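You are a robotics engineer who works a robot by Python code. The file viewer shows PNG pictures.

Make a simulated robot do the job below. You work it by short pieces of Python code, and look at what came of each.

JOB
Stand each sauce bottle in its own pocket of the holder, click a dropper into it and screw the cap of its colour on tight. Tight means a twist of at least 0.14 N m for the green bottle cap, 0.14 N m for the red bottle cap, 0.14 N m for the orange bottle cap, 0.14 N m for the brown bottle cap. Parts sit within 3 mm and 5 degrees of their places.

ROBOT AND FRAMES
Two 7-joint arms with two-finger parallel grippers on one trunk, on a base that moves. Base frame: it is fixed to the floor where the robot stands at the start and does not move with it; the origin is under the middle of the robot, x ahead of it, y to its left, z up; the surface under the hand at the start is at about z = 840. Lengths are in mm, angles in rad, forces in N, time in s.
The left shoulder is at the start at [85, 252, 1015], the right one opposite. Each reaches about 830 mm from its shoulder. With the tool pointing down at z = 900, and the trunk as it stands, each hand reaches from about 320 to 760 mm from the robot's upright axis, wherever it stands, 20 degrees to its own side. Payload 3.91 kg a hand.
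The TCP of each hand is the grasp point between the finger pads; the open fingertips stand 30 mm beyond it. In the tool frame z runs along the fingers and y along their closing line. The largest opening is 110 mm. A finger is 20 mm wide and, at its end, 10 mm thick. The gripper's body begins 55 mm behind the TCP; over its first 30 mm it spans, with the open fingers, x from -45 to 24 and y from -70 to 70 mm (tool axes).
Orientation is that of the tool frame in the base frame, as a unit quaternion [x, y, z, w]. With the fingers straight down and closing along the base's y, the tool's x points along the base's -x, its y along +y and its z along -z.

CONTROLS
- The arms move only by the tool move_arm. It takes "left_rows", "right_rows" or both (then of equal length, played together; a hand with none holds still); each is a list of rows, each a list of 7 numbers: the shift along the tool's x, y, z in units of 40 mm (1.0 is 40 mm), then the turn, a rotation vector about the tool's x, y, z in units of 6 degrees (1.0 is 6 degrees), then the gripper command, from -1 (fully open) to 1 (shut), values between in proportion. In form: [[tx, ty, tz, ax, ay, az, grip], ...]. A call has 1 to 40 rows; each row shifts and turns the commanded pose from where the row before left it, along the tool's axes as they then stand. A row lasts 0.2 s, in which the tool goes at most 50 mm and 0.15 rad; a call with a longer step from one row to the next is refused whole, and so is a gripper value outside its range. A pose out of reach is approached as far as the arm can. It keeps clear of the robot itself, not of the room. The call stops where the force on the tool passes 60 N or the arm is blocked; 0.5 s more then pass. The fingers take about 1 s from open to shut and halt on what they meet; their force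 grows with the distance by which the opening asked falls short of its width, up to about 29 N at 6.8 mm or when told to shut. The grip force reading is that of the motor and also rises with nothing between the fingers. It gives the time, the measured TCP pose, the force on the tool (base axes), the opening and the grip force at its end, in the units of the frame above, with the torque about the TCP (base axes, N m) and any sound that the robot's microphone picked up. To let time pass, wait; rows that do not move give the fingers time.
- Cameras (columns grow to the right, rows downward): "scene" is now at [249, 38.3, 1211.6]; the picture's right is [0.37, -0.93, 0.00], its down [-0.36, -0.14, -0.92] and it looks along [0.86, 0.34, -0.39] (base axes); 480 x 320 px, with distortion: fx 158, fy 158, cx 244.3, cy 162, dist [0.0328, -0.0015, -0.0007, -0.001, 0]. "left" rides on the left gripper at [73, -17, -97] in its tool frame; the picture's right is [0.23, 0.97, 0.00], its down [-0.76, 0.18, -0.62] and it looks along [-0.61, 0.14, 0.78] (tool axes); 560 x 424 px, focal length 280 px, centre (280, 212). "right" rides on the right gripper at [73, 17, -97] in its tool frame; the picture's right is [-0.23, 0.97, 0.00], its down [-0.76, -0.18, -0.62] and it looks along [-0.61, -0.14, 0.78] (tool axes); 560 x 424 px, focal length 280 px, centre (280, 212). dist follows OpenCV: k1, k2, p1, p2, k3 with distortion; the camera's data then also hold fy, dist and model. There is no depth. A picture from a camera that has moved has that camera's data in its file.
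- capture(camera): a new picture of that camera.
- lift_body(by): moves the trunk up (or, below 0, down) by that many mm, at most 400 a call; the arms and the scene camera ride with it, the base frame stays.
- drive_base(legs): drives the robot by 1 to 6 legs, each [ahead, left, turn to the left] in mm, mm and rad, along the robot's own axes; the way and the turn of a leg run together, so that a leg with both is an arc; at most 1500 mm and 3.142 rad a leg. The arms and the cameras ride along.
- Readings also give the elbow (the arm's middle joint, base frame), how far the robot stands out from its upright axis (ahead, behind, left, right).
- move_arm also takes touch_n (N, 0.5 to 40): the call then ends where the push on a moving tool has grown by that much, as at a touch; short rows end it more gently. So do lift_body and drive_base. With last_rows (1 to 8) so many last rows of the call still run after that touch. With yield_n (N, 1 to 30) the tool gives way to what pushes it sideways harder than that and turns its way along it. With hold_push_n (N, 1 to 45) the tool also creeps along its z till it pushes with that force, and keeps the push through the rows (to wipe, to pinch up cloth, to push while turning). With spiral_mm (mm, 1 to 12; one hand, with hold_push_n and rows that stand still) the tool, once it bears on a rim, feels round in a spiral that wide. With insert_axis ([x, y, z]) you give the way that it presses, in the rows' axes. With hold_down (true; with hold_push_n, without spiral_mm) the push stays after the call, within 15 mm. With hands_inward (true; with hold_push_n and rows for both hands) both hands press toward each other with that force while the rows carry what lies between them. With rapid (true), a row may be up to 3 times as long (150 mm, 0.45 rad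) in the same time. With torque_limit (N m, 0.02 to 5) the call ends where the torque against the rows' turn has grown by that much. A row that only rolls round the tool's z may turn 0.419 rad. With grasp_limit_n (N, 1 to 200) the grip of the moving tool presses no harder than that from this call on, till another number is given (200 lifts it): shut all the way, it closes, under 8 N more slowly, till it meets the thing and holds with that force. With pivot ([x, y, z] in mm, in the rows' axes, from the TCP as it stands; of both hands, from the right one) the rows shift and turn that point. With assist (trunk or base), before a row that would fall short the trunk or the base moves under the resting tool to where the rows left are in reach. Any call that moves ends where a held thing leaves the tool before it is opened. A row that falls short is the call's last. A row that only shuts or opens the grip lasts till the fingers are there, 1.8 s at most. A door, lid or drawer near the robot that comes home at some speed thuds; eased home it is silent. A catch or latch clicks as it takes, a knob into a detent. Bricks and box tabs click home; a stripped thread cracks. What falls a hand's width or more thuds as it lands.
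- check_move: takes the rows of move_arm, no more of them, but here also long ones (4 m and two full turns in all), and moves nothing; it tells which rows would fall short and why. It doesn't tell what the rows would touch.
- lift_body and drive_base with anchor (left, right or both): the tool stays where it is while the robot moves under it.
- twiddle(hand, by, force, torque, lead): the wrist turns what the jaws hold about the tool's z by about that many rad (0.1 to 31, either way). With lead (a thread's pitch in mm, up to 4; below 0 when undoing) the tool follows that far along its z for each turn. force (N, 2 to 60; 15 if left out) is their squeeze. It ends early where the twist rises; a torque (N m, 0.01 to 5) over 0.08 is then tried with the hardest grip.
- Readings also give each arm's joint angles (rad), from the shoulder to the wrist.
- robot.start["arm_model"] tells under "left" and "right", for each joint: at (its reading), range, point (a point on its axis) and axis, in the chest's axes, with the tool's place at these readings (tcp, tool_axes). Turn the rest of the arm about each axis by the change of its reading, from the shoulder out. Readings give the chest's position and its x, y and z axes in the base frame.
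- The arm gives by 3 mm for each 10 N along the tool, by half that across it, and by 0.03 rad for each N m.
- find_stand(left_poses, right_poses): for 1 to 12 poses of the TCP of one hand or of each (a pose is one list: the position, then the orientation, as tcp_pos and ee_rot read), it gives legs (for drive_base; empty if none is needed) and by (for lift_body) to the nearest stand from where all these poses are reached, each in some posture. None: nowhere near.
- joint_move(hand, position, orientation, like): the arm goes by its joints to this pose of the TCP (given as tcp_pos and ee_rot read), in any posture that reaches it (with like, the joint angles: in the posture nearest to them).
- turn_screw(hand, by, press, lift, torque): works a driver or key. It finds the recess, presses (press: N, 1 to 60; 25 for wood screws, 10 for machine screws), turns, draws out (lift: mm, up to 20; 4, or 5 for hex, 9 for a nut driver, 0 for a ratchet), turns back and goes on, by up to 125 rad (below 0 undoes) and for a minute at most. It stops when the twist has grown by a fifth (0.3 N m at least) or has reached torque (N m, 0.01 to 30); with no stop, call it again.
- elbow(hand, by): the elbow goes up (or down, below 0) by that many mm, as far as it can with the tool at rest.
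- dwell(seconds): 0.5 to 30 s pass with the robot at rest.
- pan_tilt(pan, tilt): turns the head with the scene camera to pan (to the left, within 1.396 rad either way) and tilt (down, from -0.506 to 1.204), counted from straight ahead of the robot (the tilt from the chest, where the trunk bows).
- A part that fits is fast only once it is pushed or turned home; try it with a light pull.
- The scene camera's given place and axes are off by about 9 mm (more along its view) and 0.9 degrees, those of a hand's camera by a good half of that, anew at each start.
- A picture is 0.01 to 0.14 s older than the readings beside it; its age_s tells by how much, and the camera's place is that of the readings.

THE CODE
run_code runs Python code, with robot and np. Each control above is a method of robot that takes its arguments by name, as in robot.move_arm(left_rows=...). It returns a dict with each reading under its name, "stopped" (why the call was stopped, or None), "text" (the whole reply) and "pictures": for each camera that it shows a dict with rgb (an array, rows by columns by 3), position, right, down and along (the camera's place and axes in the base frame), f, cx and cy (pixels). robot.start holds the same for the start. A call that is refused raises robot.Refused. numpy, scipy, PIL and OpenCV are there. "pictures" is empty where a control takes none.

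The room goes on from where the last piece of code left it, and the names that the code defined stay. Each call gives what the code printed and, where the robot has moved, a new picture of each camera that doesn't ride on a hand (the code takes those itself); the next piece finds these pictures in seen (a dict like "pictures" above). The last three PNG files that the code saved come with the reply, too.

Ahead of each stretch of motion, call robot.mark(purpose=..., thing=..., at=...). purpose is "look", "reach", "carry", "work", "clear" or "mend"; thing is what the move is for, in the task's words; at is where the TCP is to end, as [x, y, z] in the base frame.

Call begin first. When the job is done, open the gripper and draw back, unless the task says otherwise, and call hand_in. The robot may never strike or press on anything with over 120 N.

Request:
begin()

```text
The code runs in /workdir/runs/start0.
time_s: 0.0
left_tcp_pos: [418.0, 452.3, 1125.3]
left_ee_rot: [0.0, 1.0, 0.0, 0.001]
left_contact_force: [0.1, 0.1, -0.3]
left_torque: [-0.02, 0.04, 0.0]
left_opening: 110.0
left_finger_force: 0.1
left_joint angles: [0.466, 2.147, 0.564, 1.595, 2.182, -1.885, 0.333]
left_elbow: [137.8, 521.1, 1205.1]
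right_tcp_pos: [430.0, 43.6, 1160.7]
right_ee_rot: [0.0, 1.0, 0.0, 0.001]
right_contact_force: [0.2, 0.0, 1.1]
right_torque: [0.0, -0.01, 0.01]
right_opening: 110.2
right_finger_force: 0.0
right_joint angles: [2.766, -0.007, -1.276, 1.192, -1.082, 2.011, -1.742]
right_elbow: [358.1, -221.0, 1205.9]
trunk travel left (down, up): [-275.0, 239.0]
robot x, y, heading: [-0.4, 1.1, 0.001]
stands out: [476.0, 319.0, 598.0, 313.0]
chest position: [68.2, 0.4, 1025.4]
chest axes: [[0.82, 0.0, -0.5723], [0.0, 1.0, 0.0], [0.5723, 0.0, 0.82]]
head pan, tilt: [0.375, 0.403]
at 0 s; pictures: scene
```

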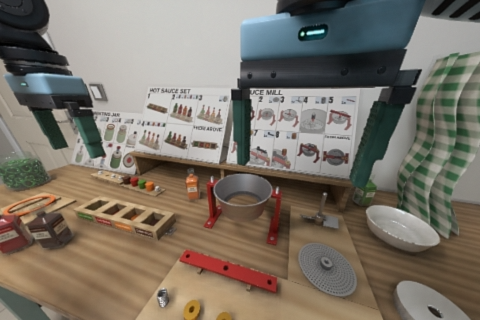

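```python
from PIL import Image
import cv2, json
print(robot.start.keys())
print(robot.start['arm_model'])
def save(p,name,s=2):
    im=Image.fromarray(p['rgb']); im=im.resize((im.width*s,im.height*s),Image.LANCZOS); im.save(name)
pics={}
for c in ['scene','left','right']:
    r=robot.capture(camera=c)
    p=r['pictures'][c]; pics[c]=p
    print(c,{k:v for k,v in p.items() if k!='rgb'})
    save(p,c+'.png',3 if c=='scene' else 2)
```

```text
dict_keys(['stopped', 'text', 'time_s', 'left_tcp_pos', 'left_ee_rot', 'left_contact_force', 'left_torque', 'left_opening', 'left_finger_force', 'left_joint angles', 'left_elbow', 'right_tcp_pos', 'right_ee_rot', 'right_contact_force', 'right_torque', 'right_opening', 'right_finger_force', 'right_joint angles', 'right_elbow', 'trunk travel left (down, up)', 'robot x, y, heading', 'stands out', 'chest position', 'chest axes', 'head pan, tilt', 'pictures', 'arm_model'])
{'left': {'at': [0.4653, 2.14641, 0.56287, 1.59453, 2.18236, -1.88443, 0.33301], 'range': [[-1.15192, 2.96706], [-0.40143, 2.56563], [-2.56563, 2.56563], [0.03491, 2.51327], [-2.86234, 2.86234], [-2.00713, 2.00713], [-3.00197, 3.00197]], 'point': [[20.0, 182.0, 0.0], [20.0, 252.0, 0.0], [-4.4, 335.8, 48.6], [-44.6, 522.5, 185.3], [3.5, 516.9, 275.9], [120.6, 452.1, 436.3], [152.1, 452.1, 391.2]], 'axis': [[0.0, -1.0, 0.0], [0.8937, 0.0, 0.4487], [0.2442, -0.8389, -0.4865], [0.7952, 0.4603, -0.3945], [-0.5606, 0.3103, -0.7678], [-0.2674, -0.9453, -0.1868], [-0.5726, -0.0001, 0.8198]], 'slides': [False, False, False, False, False, False, False], 'tcp': [229.4, 452.1, 280.5], 'tool_axes': [[-0.8198, -0.0008, -0.5726], [-0.0007, 1.0, -0.0004], [0.5726, 0.0001, -0.8198]]}, 'right': {'at': [2.76547, -0.00733, -1.27636, 1.19206, -1.08245, 2.00992, -1.74201], 'range': [[-1.15192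, 2.96706], [-0.40143, 2.56563], [-2.56563, 2.56563], [0.03491, 2.51327], [-2.86234, 2.86234], [-2.00713, 2.00713], [-3.00197, 3.00197]], 'point': [[20.0, -182.0, 0.0], [20.0, -252.0, 0.0], [56.7, -251.3, 92.9], [134.0, -220.8, 312.5], [135.8, -143.6, 380.3], [111.2, 42.7, 471.6], [142.7, 42.7, 426.5]], 'axis': [[0.0, -1.0, 0.0], [0.9301, 0.0, -0.3673], [0.3672, 0.0074, 0.9301], [-0.8893, -0.2903, 0.3534], [-0.1175, 0.8918, 0.4369], [-0.8075, 0.1703, -0.5647], [0.5731, 0.0002, -0.8195]], 'slides': [False, False, False, False, False, False, False], 'tcp': [220.1, 42.8, 315.9], 'tool_axes': [[-0.8195, -0.0001, -0.5731], [-0.0002, 1.0, 0.0001], [0.5731, 0.0002, -0.8195]]}}
scene {'position': array([ 249. ,   38.3, 1211.6]), 'right': array([ 0.3671, -0.9302,  0.    ]), 'down': array([-0.3646, -0.1439, -0.92  ]), 'along': array([ 0.8558,  0.3377, -0.3919]), 'f': 158.0, 'cx': 244.3, 'cy': 162.0, 'fy': 158.0, 'dist': array([ 0.0328, -0.0015, -0.0007, -0.001 ,  0.    ]), 'model': 'radial', 'age_s': 0.043}
left {'position': array([ 343.7,  435. , 1222.7]), 'right': array([-2.282e-01,  9.737e-01, -5.000e-04]), 'down': array([0.7607, 0.1785, 0.6241]), 'along': array([ 0.6077,  0.1419, -0.7814]), 'f': 279.7, 'cx': 280.0, 'cy': 212.0, 'age_s': 0.029}
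right {'position': array([ 357.8,   59. , 1258.2]), 'right': array([2.271e-01, 9.739e-01, 4.000e-04]), 'down': array([ 0.7613, -0.1777,  0.6236]), 'along': array([ 0.6074, -0.1413, -0.7818]), 'f': 279.7, 'cx': 280.0, 'cy': 212.0, 'age_s': 0.031}
at 0 s; pictures: scene.png, left.png, right.png
```

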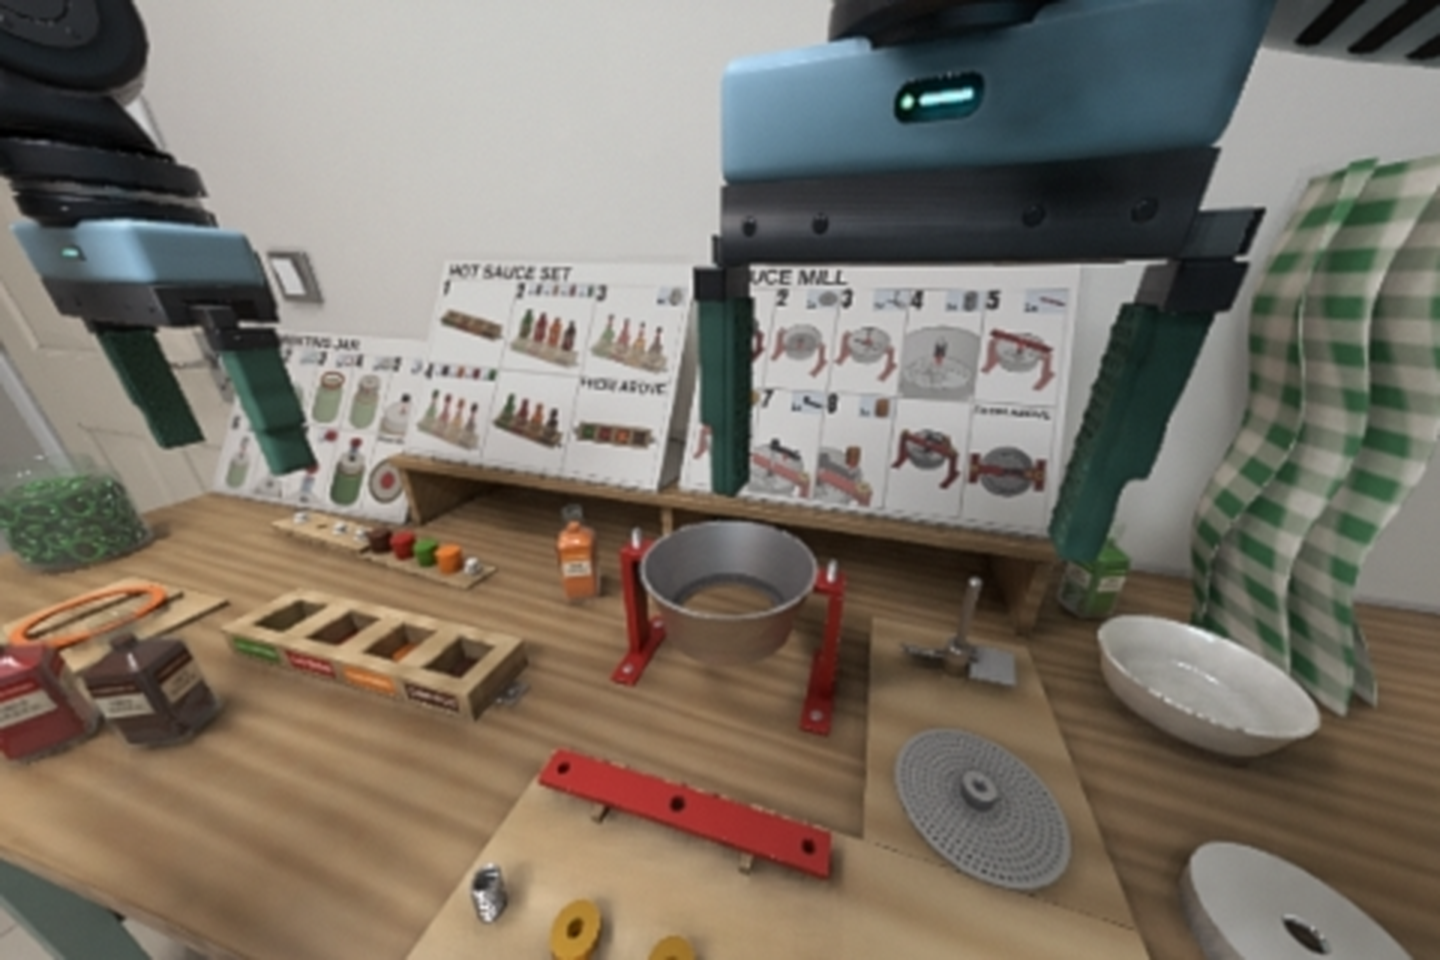

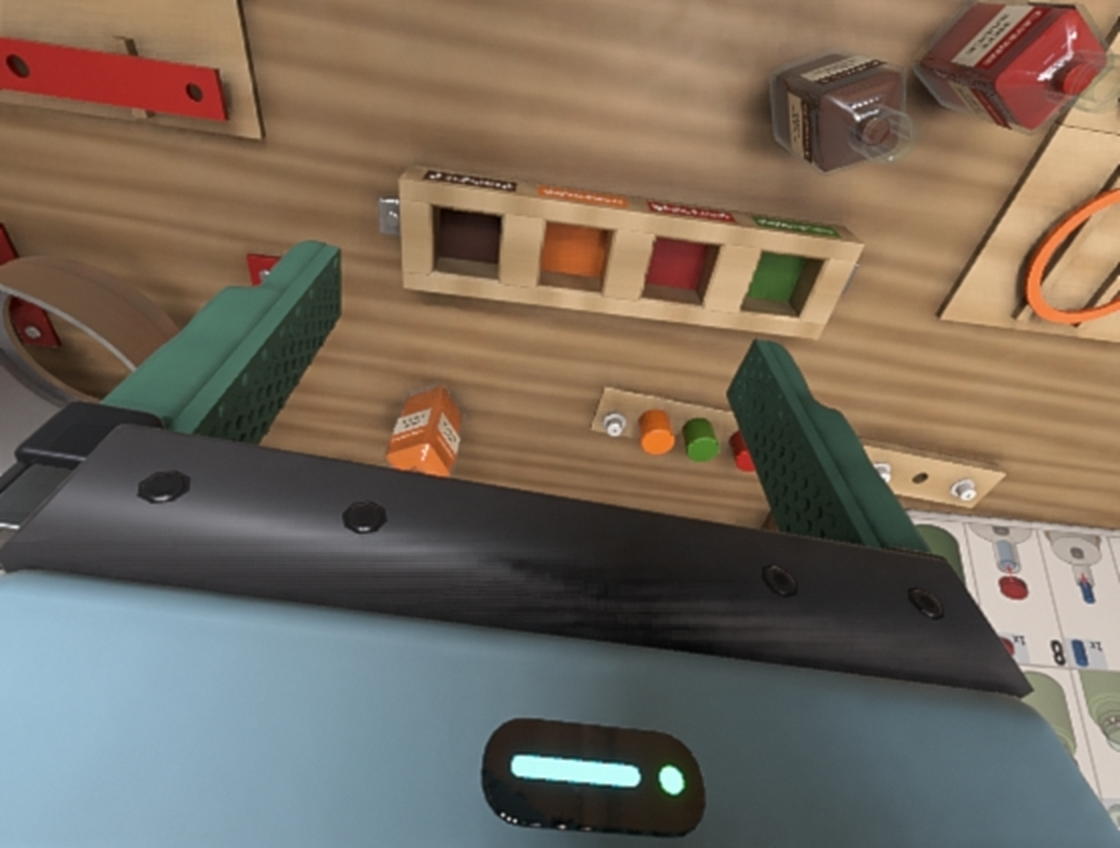

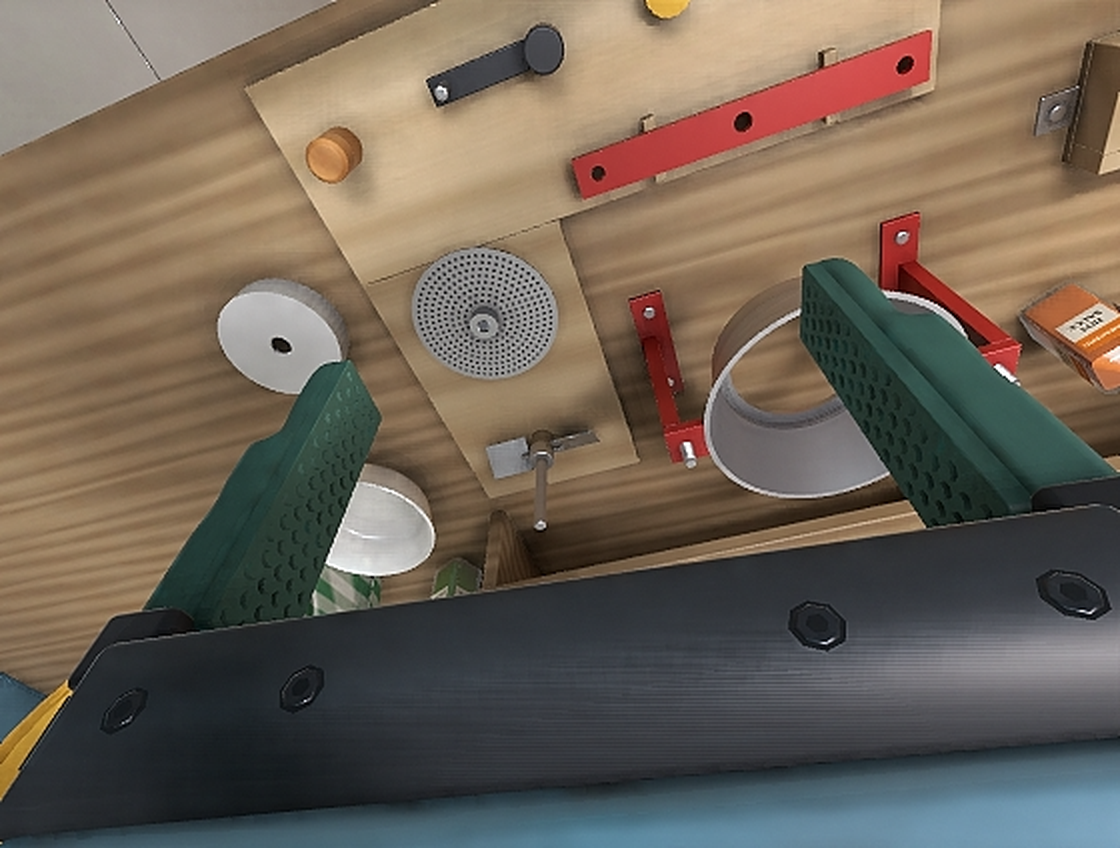

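```python
from scipy.spatial.transform import Rotation as Rot
def ray(p,u,v):
    if 'dist' in p and p['dist'] is not None:
        K=np.array([[p['f'],0,p['cx']],[0,p.get('fy',p['f']),p['cy']],[0,0,1.]])
        x,y=cv2.undistortPoints(np.array([[[u,v]]],float),K,np.array(p['dist']))[0,0]
    else:
        x=(u-p['cx'])/p['f']; y=(v-p['cy'])/p['f']
    d=x*np.array(p['right'])+y*np.array(p['down'])+np.array(p['along'])
    return np.array(p['position'],float),d/np.linalg.norm(d)
def bp(p,u,v,z):
    o,d=ray(p,u,v); return o+d*(z-o[2])/d[2]
def proj(p,X):
    X=np.atleast_2d(np.array(X,float))-np.array(p['position'])
    c=np.stack([X@p['right'],X@p['down'],X@p['along']],1)
    if 'dist' in p:
        K=np.array([[p['f'],0,p['cx']],[0,p.get('fy',p['f']),p['cy']],[0,0,1.]])
        return cv2.projectPoints(c,np.zeros(3),np.zeros(3),K,np.array(p['dist']))[0][:,0]
    return np.stack([p['cx']+p['f']*c[:,0]/c[:,2],p['cy']+p['f']*c[:,1]/c[:,2]],1)
def tri(*obs):
    A=np.zeros((3,3));b=np.zeros(3);rs=[]
    for p,u,v in obs:
        o,d=ray(p,u,v);M=np.eye(3)-np.outer(d,d);A+=M;b+=M@o;rs.append((o,M))
    X=np.linalg.solve(A,b)
    return X,[round(float(np.linalg.norm(M@(X-o))),1) for o,M in rs]
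def crop(p,box,name,s=6,grid=True):
    from PIL import ImageDraw
    x0,y0,x1,y1=box
    im=Image.fromarray(p['rgb']).crop(box).resize(((x1-x0)*s,(y1-y0)*s),Image.BICUBIC)
    if grid:
        d=ImageDraw.Draw(im)
        for x in range((x0+9)//10*10,x1,10):
            d.line([( (x-x0+.5)*s,0),((x-x0+.5)*s,8)],fill=(255,255,0)); 
            if x%20==0: d.text(((x-x0+.5)*s+2,8),str(x),fill=(255,255,0))
        for y in range((y0+9)//10*10,y1,10):
            d.line([(0,(y-y0+.5)*s),(8,(y-y0+.5)*s)],fill=(255,255,0)); d.text((9,(y-y0+.5)*s-4),str(y),fill=(255,255,0))
    im.save(name)
np.set_printoptions(precision=1,suppress=True)
S,L,R=pics['scene'],pics['left'],pics['right']
print('holder corner',tri((S,472/3,688/3),(L,402/2,178/2)))
print('holder corner',tri((S,222/3,628/3),(L,862/2,243/2)))
print('holder corner',tri((S,525/3,640/3),(L,404/2,288/2)))
print('orange cap',tri((S,449/3,550/3),(L,657/2,440/2)))
print('dropper',tri((S,472/3,563/3),(L,614/2,427/2)))
print('brown top',tri((S,121/3,636/3),(L,885/2,133/2)))
print('orange base',bp(S,580/3,592/3,840),bp(L,432/2,410/2,840))
print('green base',bp(S,1088/3,605/3,840),bp(R,458/2,575/2,840))
print('red base',bp(S,45/3,735/3,840),bp(L,975/2,70/2,840))
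crop(S,(130,80,240,170),'a.png',10,False)
crop(L,(180,60,460,250),'b.png',5)
crop(L,(370,0,560,270),'c.png',4)
```

```text
holder corner (array([456. , 365.9, 884.7]), [4.1, 4.1])
holder corner (array([422.7, 634.7, 900.4]), [0.9, 0.9])
holder corner (array([523.9, 371.1, 881.7]), [2.2, 2.2])
orange cap (array([605.3, 571.1, 893.4]), [5.9, 5.9])
dropper (array([608.9, 538.9, 880.4]), [4.7, 4.7])
brown top (array([361.8, 582.6, 957.4]), [0.9, 0.9])
orange base [658.1 414.5 840. ] [651.5 394.  840. ]
green base [ 870.8 -191.7  840. ] [ 883.7 -191.   840. ]
red base [326.  710.7 840. ] [329.7 679.3 840. ]
at 0 s; pictures: a.png, b.png, c.png
```

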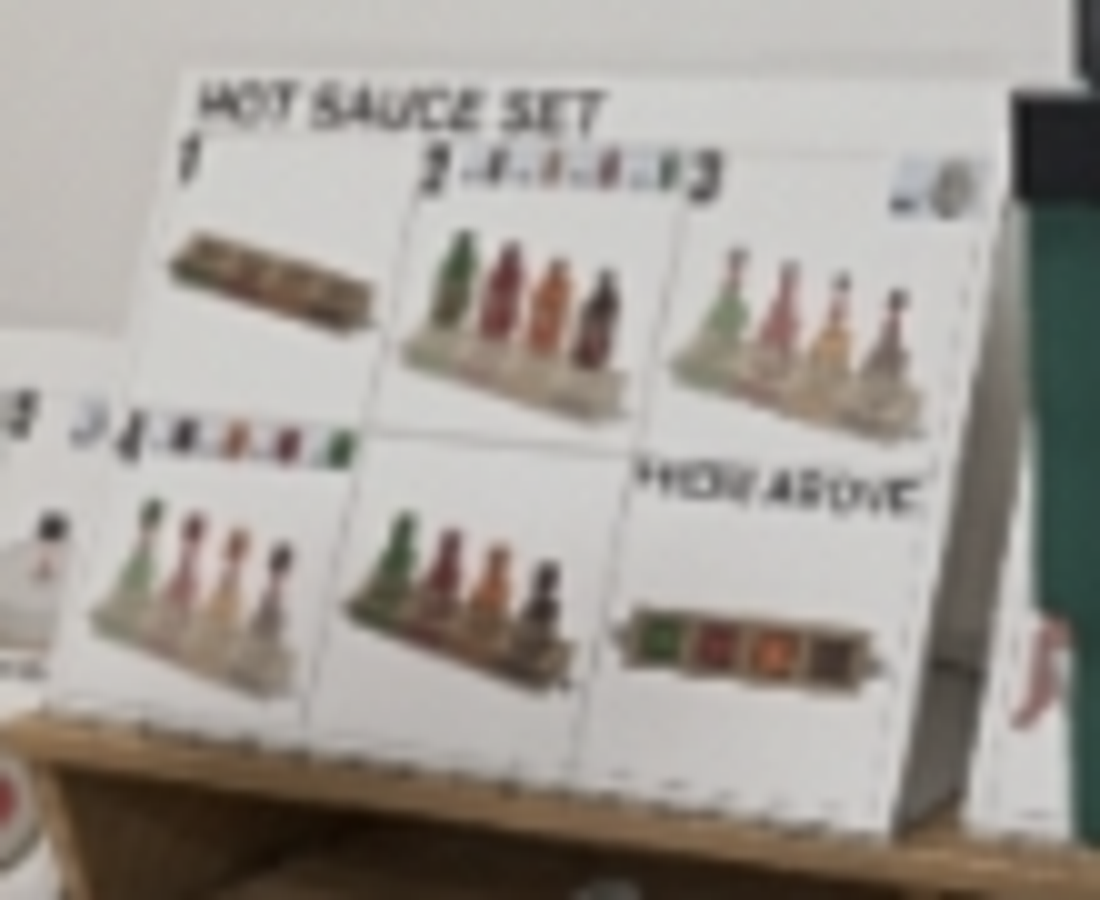

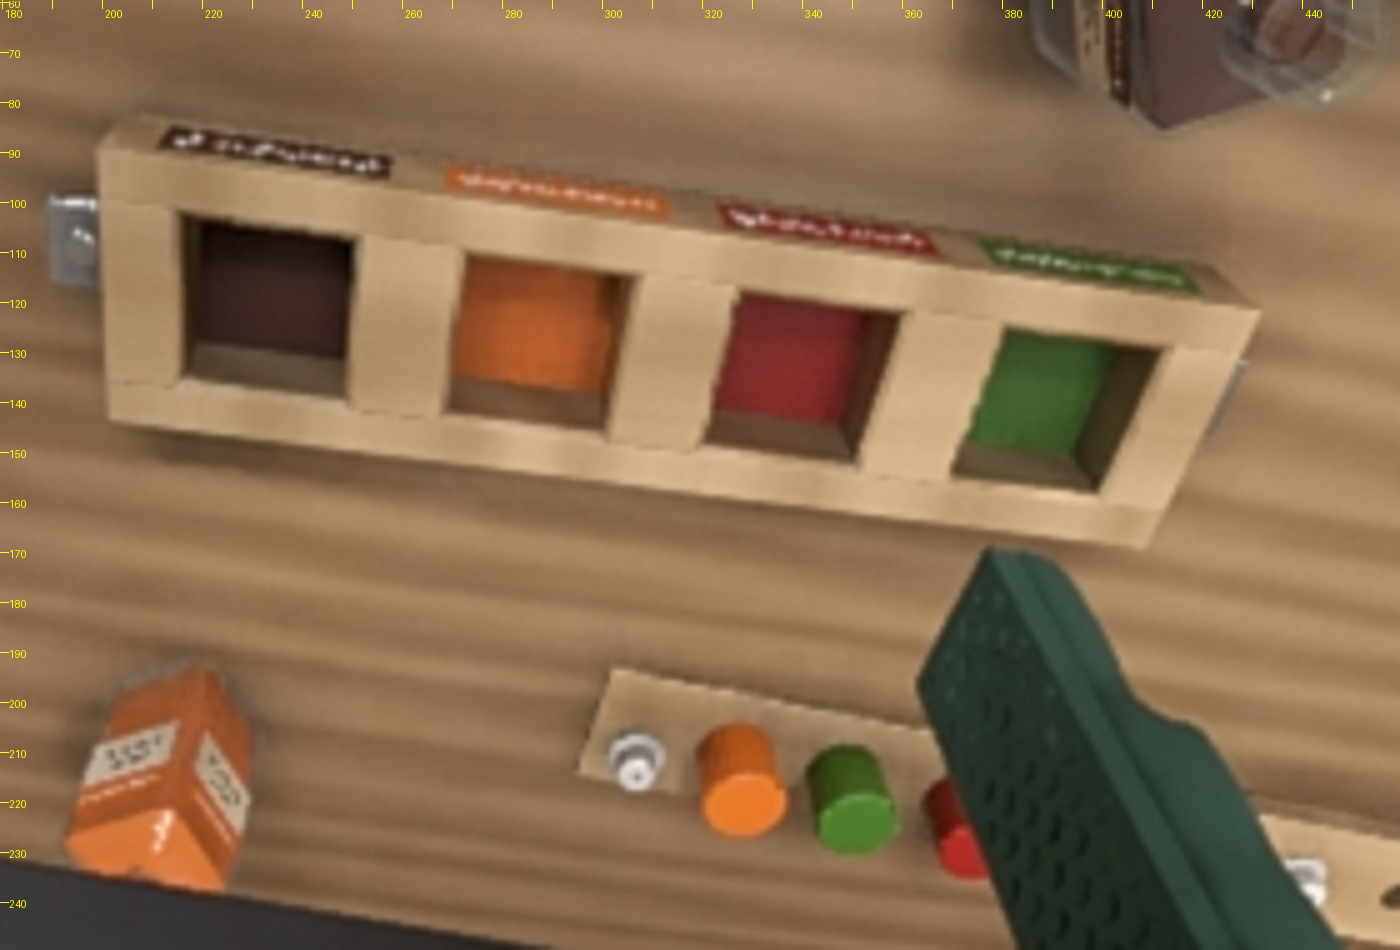

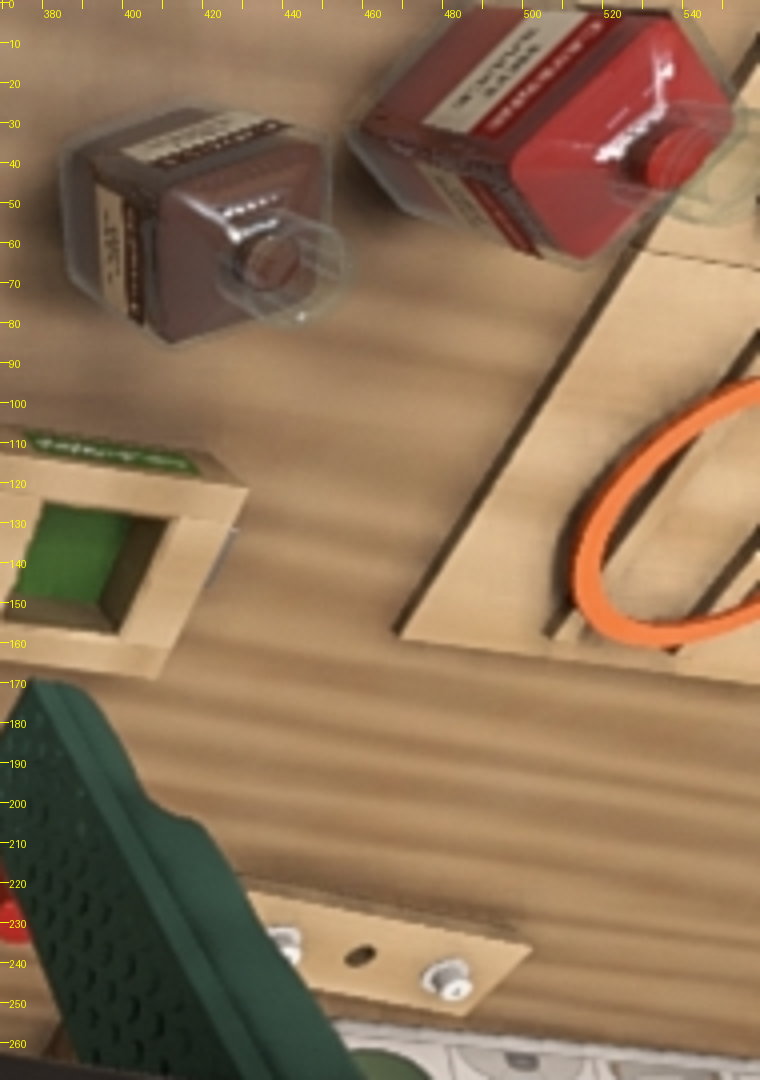

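```python
crop(S,(320,130,460,270),'a.png',8)
crop(R,(130,200,330,330),'b.png',6)
crop(S,(0,150,210,260),'c.png',7)
```

```text
at 0 s; pictures: a.png, b.png, c.png
```

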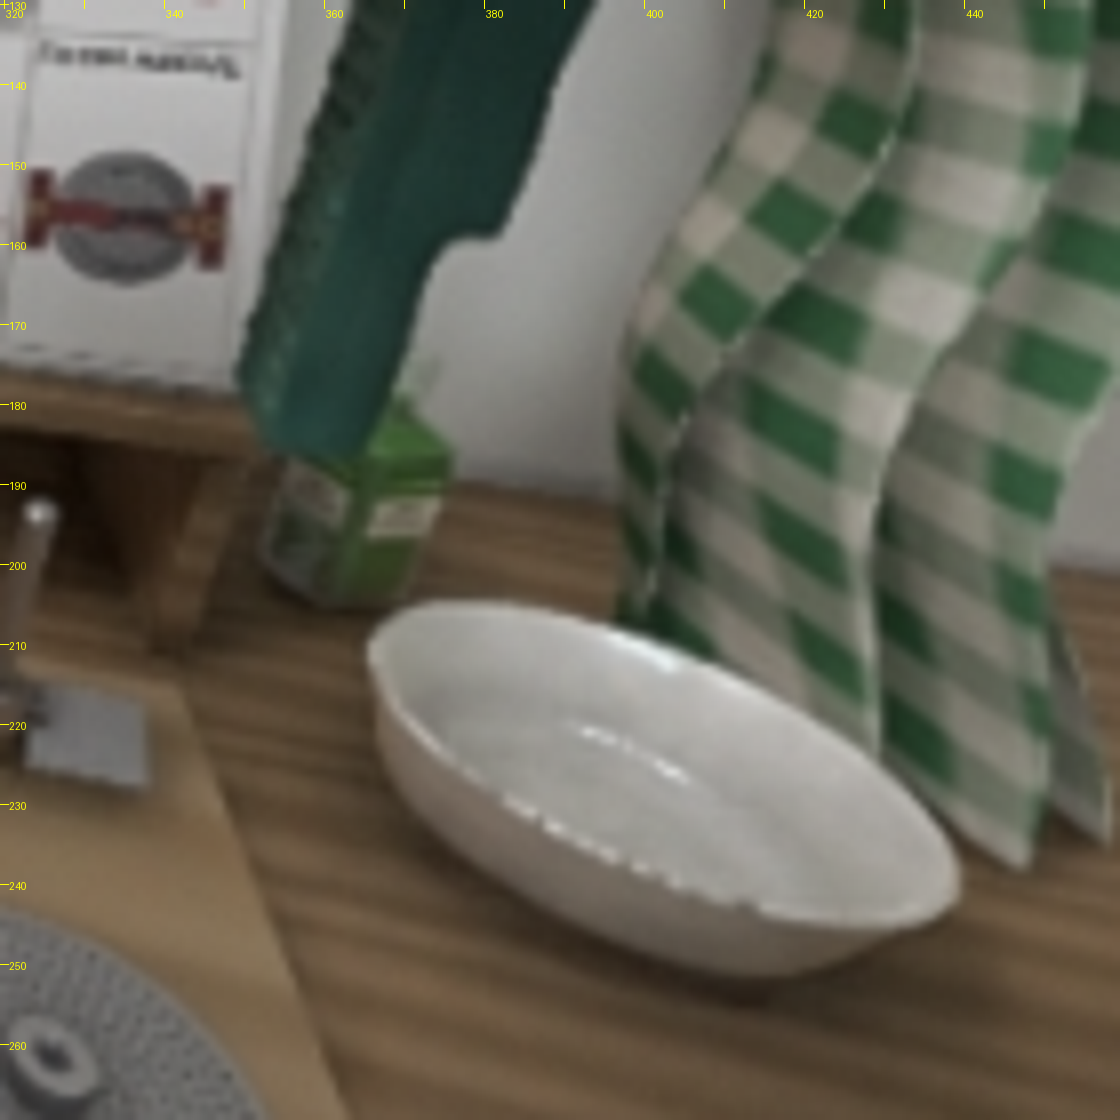

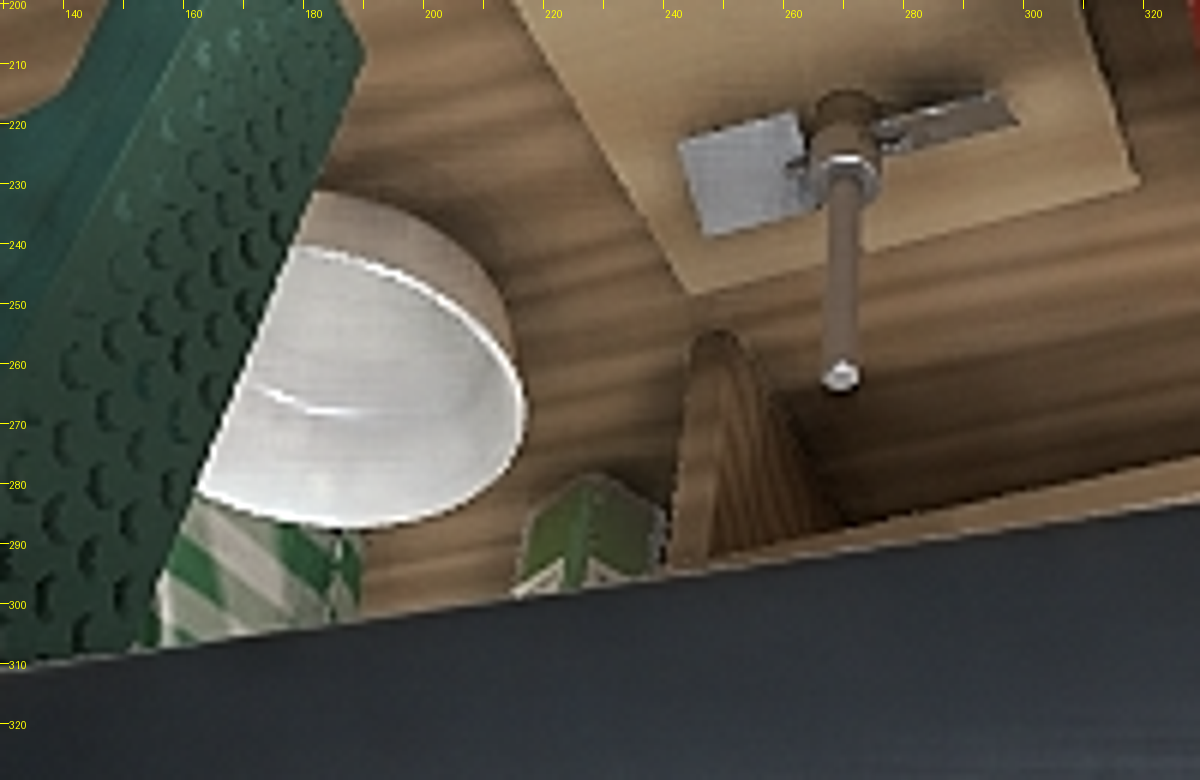

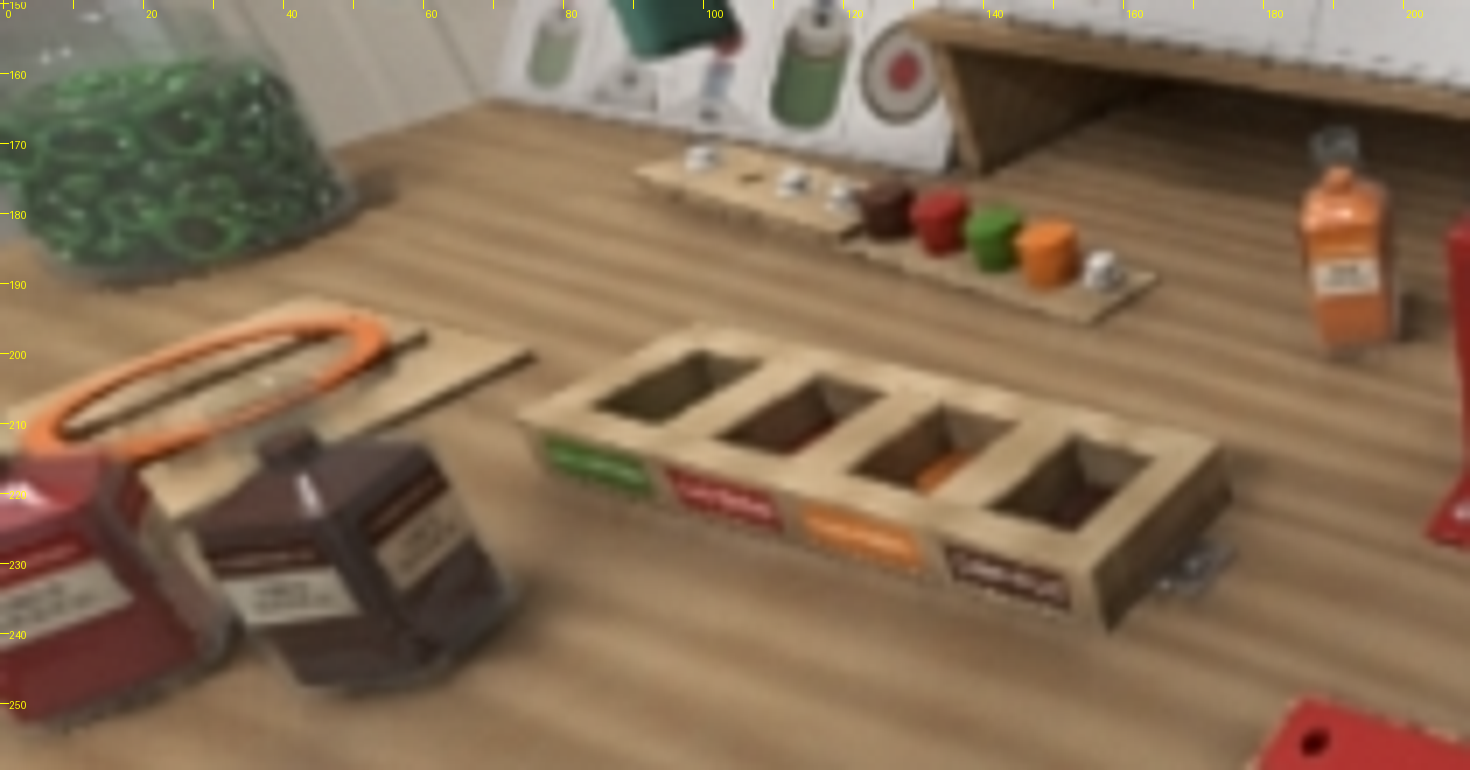

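```python
print('edge',bp(R,0,77,840),bp(R,165,0,840),bp(S,0,275,840),bp(S,70,319,840))
print('shelf foot',tri((S,340,211),(R,248,255)))
print('green corner',tri((S,361,205),(R,228,278.5)))
print('shaft top',tri((S,324.5,193.5),(R,269.5,262)))
print('board corner',tri((S,342,215),(R,245,248)))
robot.mark(purpose='look',thing='green sauce bottle',at=[430,44,1161])
r=robot.pan_tilt(pan=-0.35,tilt=0.45)
print(r['text'])
S2=robot.capture(camera='scene')['pictures']['scene']
print({k:v for k,v in S2.items() if k!='rgb'})
save(S2,'a.png',3)
```

```text
edge [ 362.7 -338.8  840. ] [336.8 -76.7 840. ] [280.5 621.3 840. ] [288.  384.3 840. ]
shelf foot (array([ 784.1, -109.9,  838.4]), [2.3, 2.3])
green corner (array([ 862.5, -187.4,  829.5]), [0.2, 0.2])
shaft top (array([701.7, -37.6, 943.9]), [1.6, 1.6])
board corner (array([ 761. , -110.7,  840.1]), [0.8, 0.8])
time_s: 1.5
left_tcp_pos: [418.0, 452.3, 1125.3]
left_ee_rot: [0.0, 1.0, 0.0, 0.001]
left_contact_force: [-0.6, -0.6, 0.3]
left_torque: [0.02, 0.0, -0.05]
left_opening: 110.0
left_finger_force: 0.0
left_joint angles: [0.466, 2.147, 0.564, 1.595, 2.182, -1.885, 0.333]
left_elbow: [137.8, 521.1, 1205.1]
right_tcp_pos: [430.1, 43.6, 1160.7]
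right_ee_rot: [0.0, 1.0, 0.0, 0.001]
right_contact_force: [-0.9, -0.1, 0.6]
right_torque: [-0.01, -0.02, 0.0]
right_opening: 110.2
right_finger_force: 0.1
right_joint angles: [2.766, -0.007, -1.276, 1.192, -1.082, 2.011, -1.742]
right_elbow: [358.1, -221.0, 1205.9]
trunk travel left (down, up): [-275.0, 239.0]
robot x, y, heading: [-0.4, 1.1, 0.001]
stands out: [476.0, 319.0, 598.0, 313.0]
chest position: [68.2, 0.4, 1025.4]
chest axes: [[0.82, 0.0, -0.5723], [0.0, 1.0, 0.0], [0.5723, 0.0, 0.82]]
head pan, tilt: [-0.351, 0.45]
{'position': array([ 249.1,  -35.6, 1206.7]), 'right': array([-0.3, -0.9,  0. ]), 'down': array([-0.4,  0.1, -0.9]), 'along': array([ 0.8, -0.3, -0.4]), 'f': 158.0, 'cx': 244.3, 'cy': 162.0, 'fy': 158.0, 'dist': array([ 0., -0., -0., -0.,  0.]), 'model': 'radial', 'age_s': 0.025}
at 1 s; pictures: scene, a.png
```

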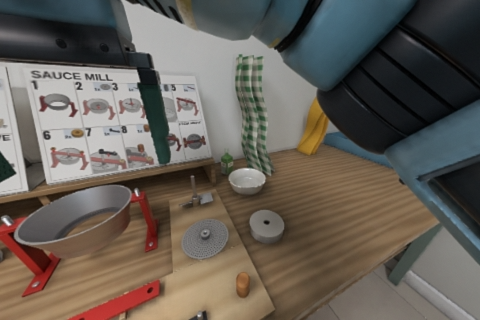

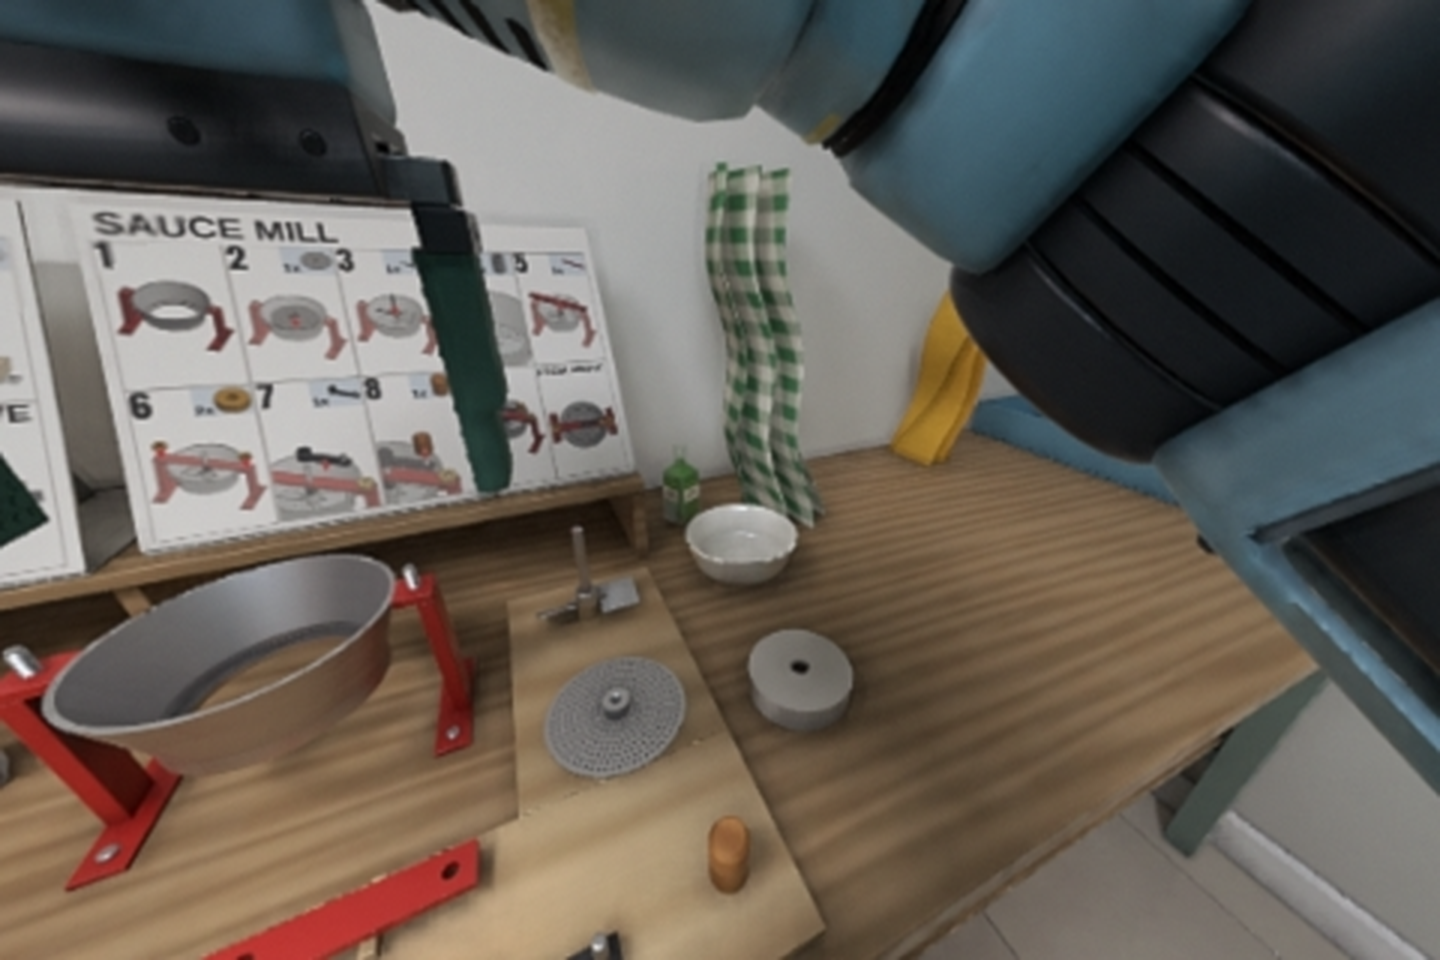

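```python
np.set_printoptions(precision=3,suppress=True)
crop(S2,(180,60,290,200),'a.png',8)
print('edge',bp(S2,295,319,840),bp(S2,436,222,840))
print('shelf foot',tri((S2,643/3,555/3),(S,340,211),(R,248,255)))
print('sheet top R',tri((S2,585/3,228/3),(S,1082/3,263/3)))
print('shelf top R',tri((S2,645/3,478/3),(S,351,182)))
print('green top',tri((S2,680/3,447/3),(S,371.5,173)))
print('wall', bp(S2,850/3,452/3,840),bp(S,390,191,840),bp(S,450,200,840))
print('towel top',tri((S2,720/3,163/3),(S,1300/3,178/3)))
q=[0,1,0,0]
for pos in ([880,-190,920],[880,-190,1000]):
    print(robot.find_stand(right_poses=[pos+q]))
```

```text
edge [ 345.872 -164.624  840.   ] [ 391.191 -683.458  840.   ]
shelf foot (array([ 761.768, -102.106,  860.204]), [4.9, 6.0, 1.4])
sheet top R (array([ 854.009,  -87.508, 1228.996]), [2.9, 2.9])
shelf top R (array([ 796.906, -118.016,  952.042]), [3.5, 3.5])
green top (array([ 830.155, -173.21 ,  976.963]), [1.2, 1.2])
wall [1031.492 -582.327  840.   ] [ 996.532 -312.567  840.   ] [1004.619 -487.193  840.   ]
towel top (array([1029.227, -297.103, 1313.582]), [10.9, 10.9])
{'stopped': None, 'text': 'legs: [[225.0, 225.0, 0.0], [0.0, 0.0, 0.262]]\nby: 100.0', 'legs': [[225.0, 225.0, 0.0], [0.0, 0.0, 0.262]], 'by': 100.0, 'pictures': {}}
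{'stopped': None, 'text': 'legs: [[225.0, 225.0, 0.0], [0.0, 0.0, 0.524]]\nby: 200.0', 'legs': [[225.0, 225.0, 0.0], [0.0, 0.0, 0.524]], 'by': 200.0, 'pictures': {}}
at 1 s; pictures: scene, a.png
```

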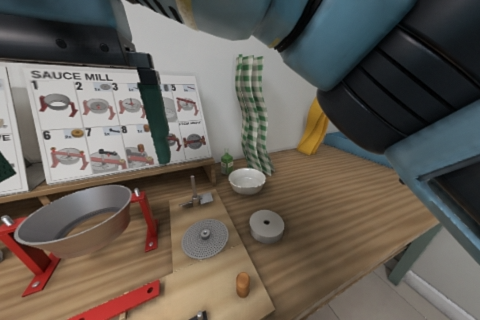

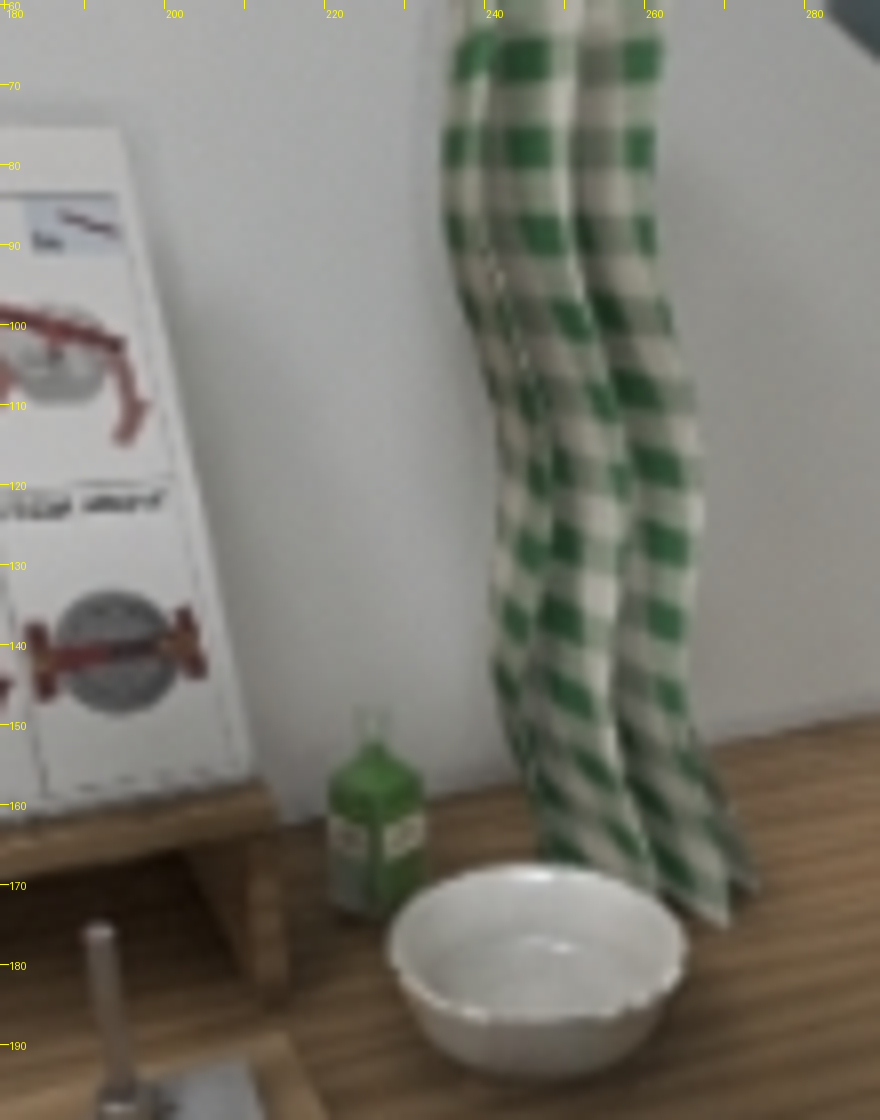

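```python
robot.mark(purpose='look',thing='table edge and floor',at=[430,44,1161])
r=robot.pan_tilt(pan=0.5,tilt=1.15)
S3=robot.capture(camera='scene')['pictures']['scene']
print({k:v for k,v in S3.items() if k!='rgb'})
save(S3,'a.png',3)
```

```text
{'position': array([ 243.4,    2.7, 1175.8]), 'right': array([ 0.03, -1.  ,  0.  ]), 'down': array([-0.692, -0.021, -0.722]), 'along': array([ 0.721,  0.022, -0.692]), 'f': 158.0, 'cx': 244.3, 'cy': 162.0, 'fy': 158.0, 'dist': array([ 0.033, -0.002, -0.001, -0.001,  0.   ]), 'model': 'radial', 'age_s': 0.043}
at 3 s; pictures: scene, a.png
```

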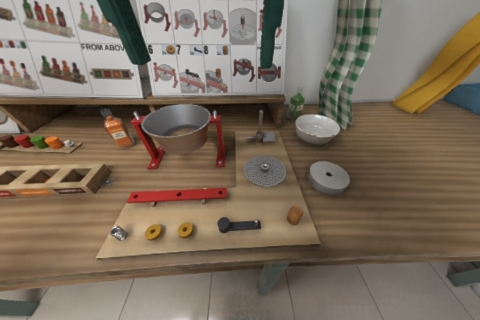

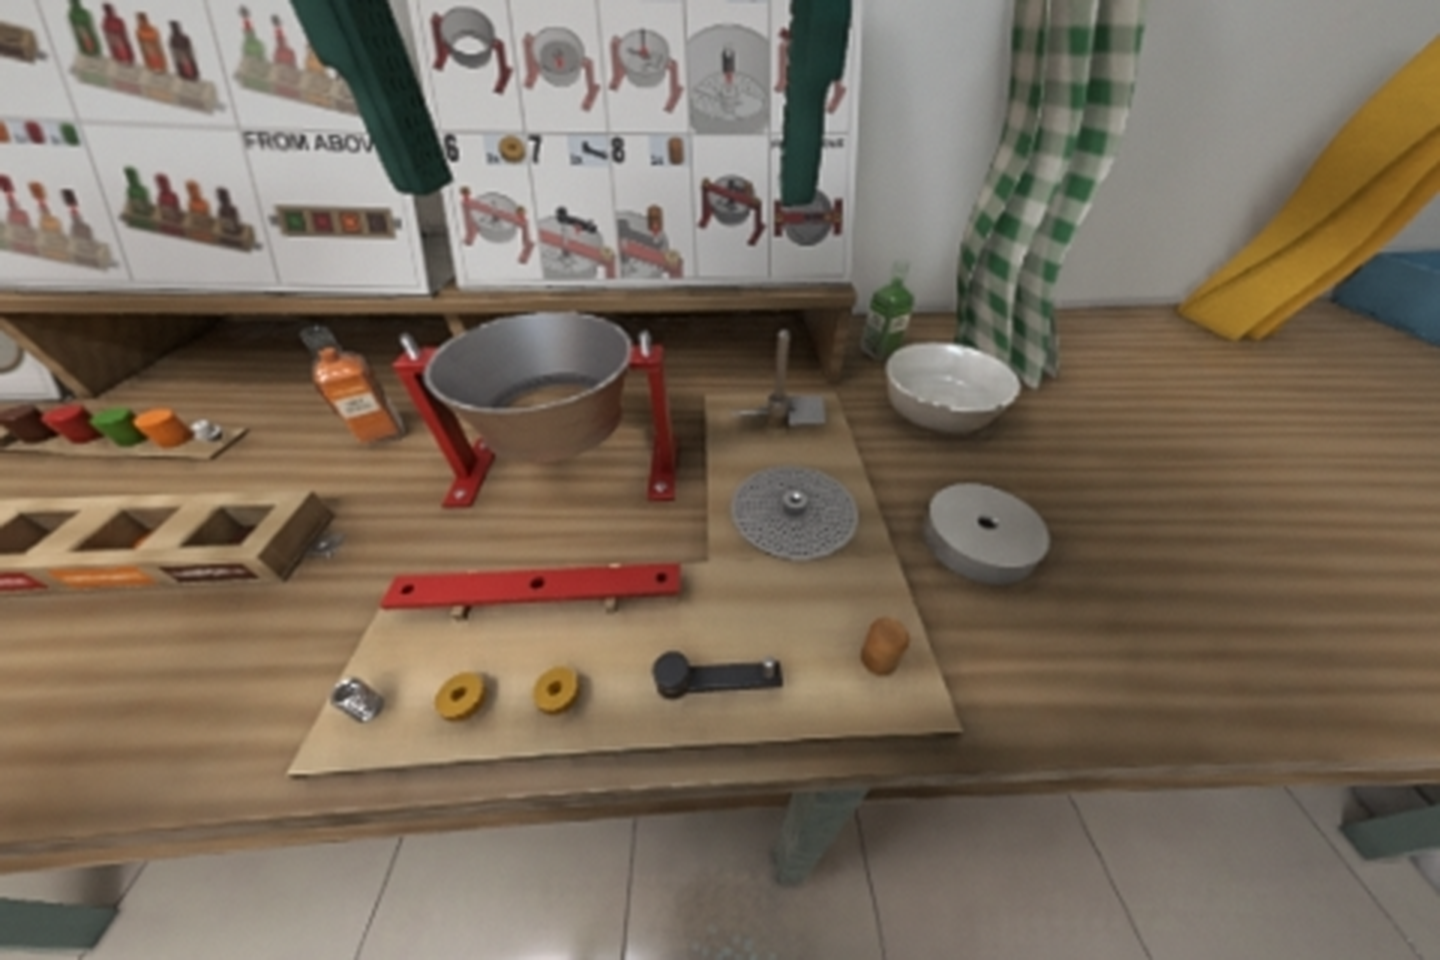

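```python
print(r['text'])
print('mid leg foot',bp(S3,790/3,880/3,0), 'left leg foot',bp(S3,105/3,930/3,0),bp(S3,118/3,908/3,0),bp(S3,90/3,948/3,0),'right',bp(S3,1355/3,845/3,0))
for u,v in [(0,850),(400,818),(800,790),(1200,770)]: print('edge',bp(S3,u/3,v/3,840))
crop(S3,(260,70,360,150),'a.png',10)
```

```text
time_s: 2.7
left_tcp_pos: [418.0, 452.3, 1125.3]
left_ee_rot: [0.0, 1.0, 0.0, 0.001]
left_contact_force: [0.0, 0.7, -0.1]
left_torque: [-0.01, 0.0, 0.0]
left_opening: 110.0
left_finger_force: 0.0
left_joint angles: [0.466, 2.147, 0.564, 1.595, 2.182, -1.885, 0.333]
left_elbow: [137.8, 521.1, 1205.1]
right_tcp_pos: [430.1, 43.6, 1160.7]
right_ee_rot: [0.0, 1.0, 0.0, 0.001]
right_contact_force: [0.4, 0.4, 0.5]
right_torque: [-0.03, 0.01, -0.04]
right_opening: 110.2
right_finger_force: 0.1
right_joint angles: [2.766, -0.007, -1.276, 1.192, -1.082, 2.011, -1.742]
right_elbow: [358.1, -221.0, 1205.9]
trunk travel left (down, up): [-275.0, 239.0]
robot x, y, heading: [-0.4, 1.1, 0.001]
stands out: [476.0, 319.0, 598.0, 313.0]
chest position: [68.2, 0.4, 1025.4]
chest axes: [[0.82, 0.0, -0.5723], [0.0, 1.0, 0.0], [0.5723, 0.0, 0.82]]
head pan, tilt: [0.03, 0.764]
cut short: leg 1
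mid leg foot [ 391.17  -101.888    0.   ] left leg foot [ 311.222 1102.508    0.   ] [ 339.095 1108.545    0.   ] [ 289.513 1104.969    0.   ] right [  498.646 -1197.76      0.   ]
edge [294.279 402.998 840.   ]
edge [308.54  198.034 840.   ]
edge [327.27  -35.736 840.   ]
edge [ 349.083 -282.33   840.   ]
at 3 s; pictures: a.png
```

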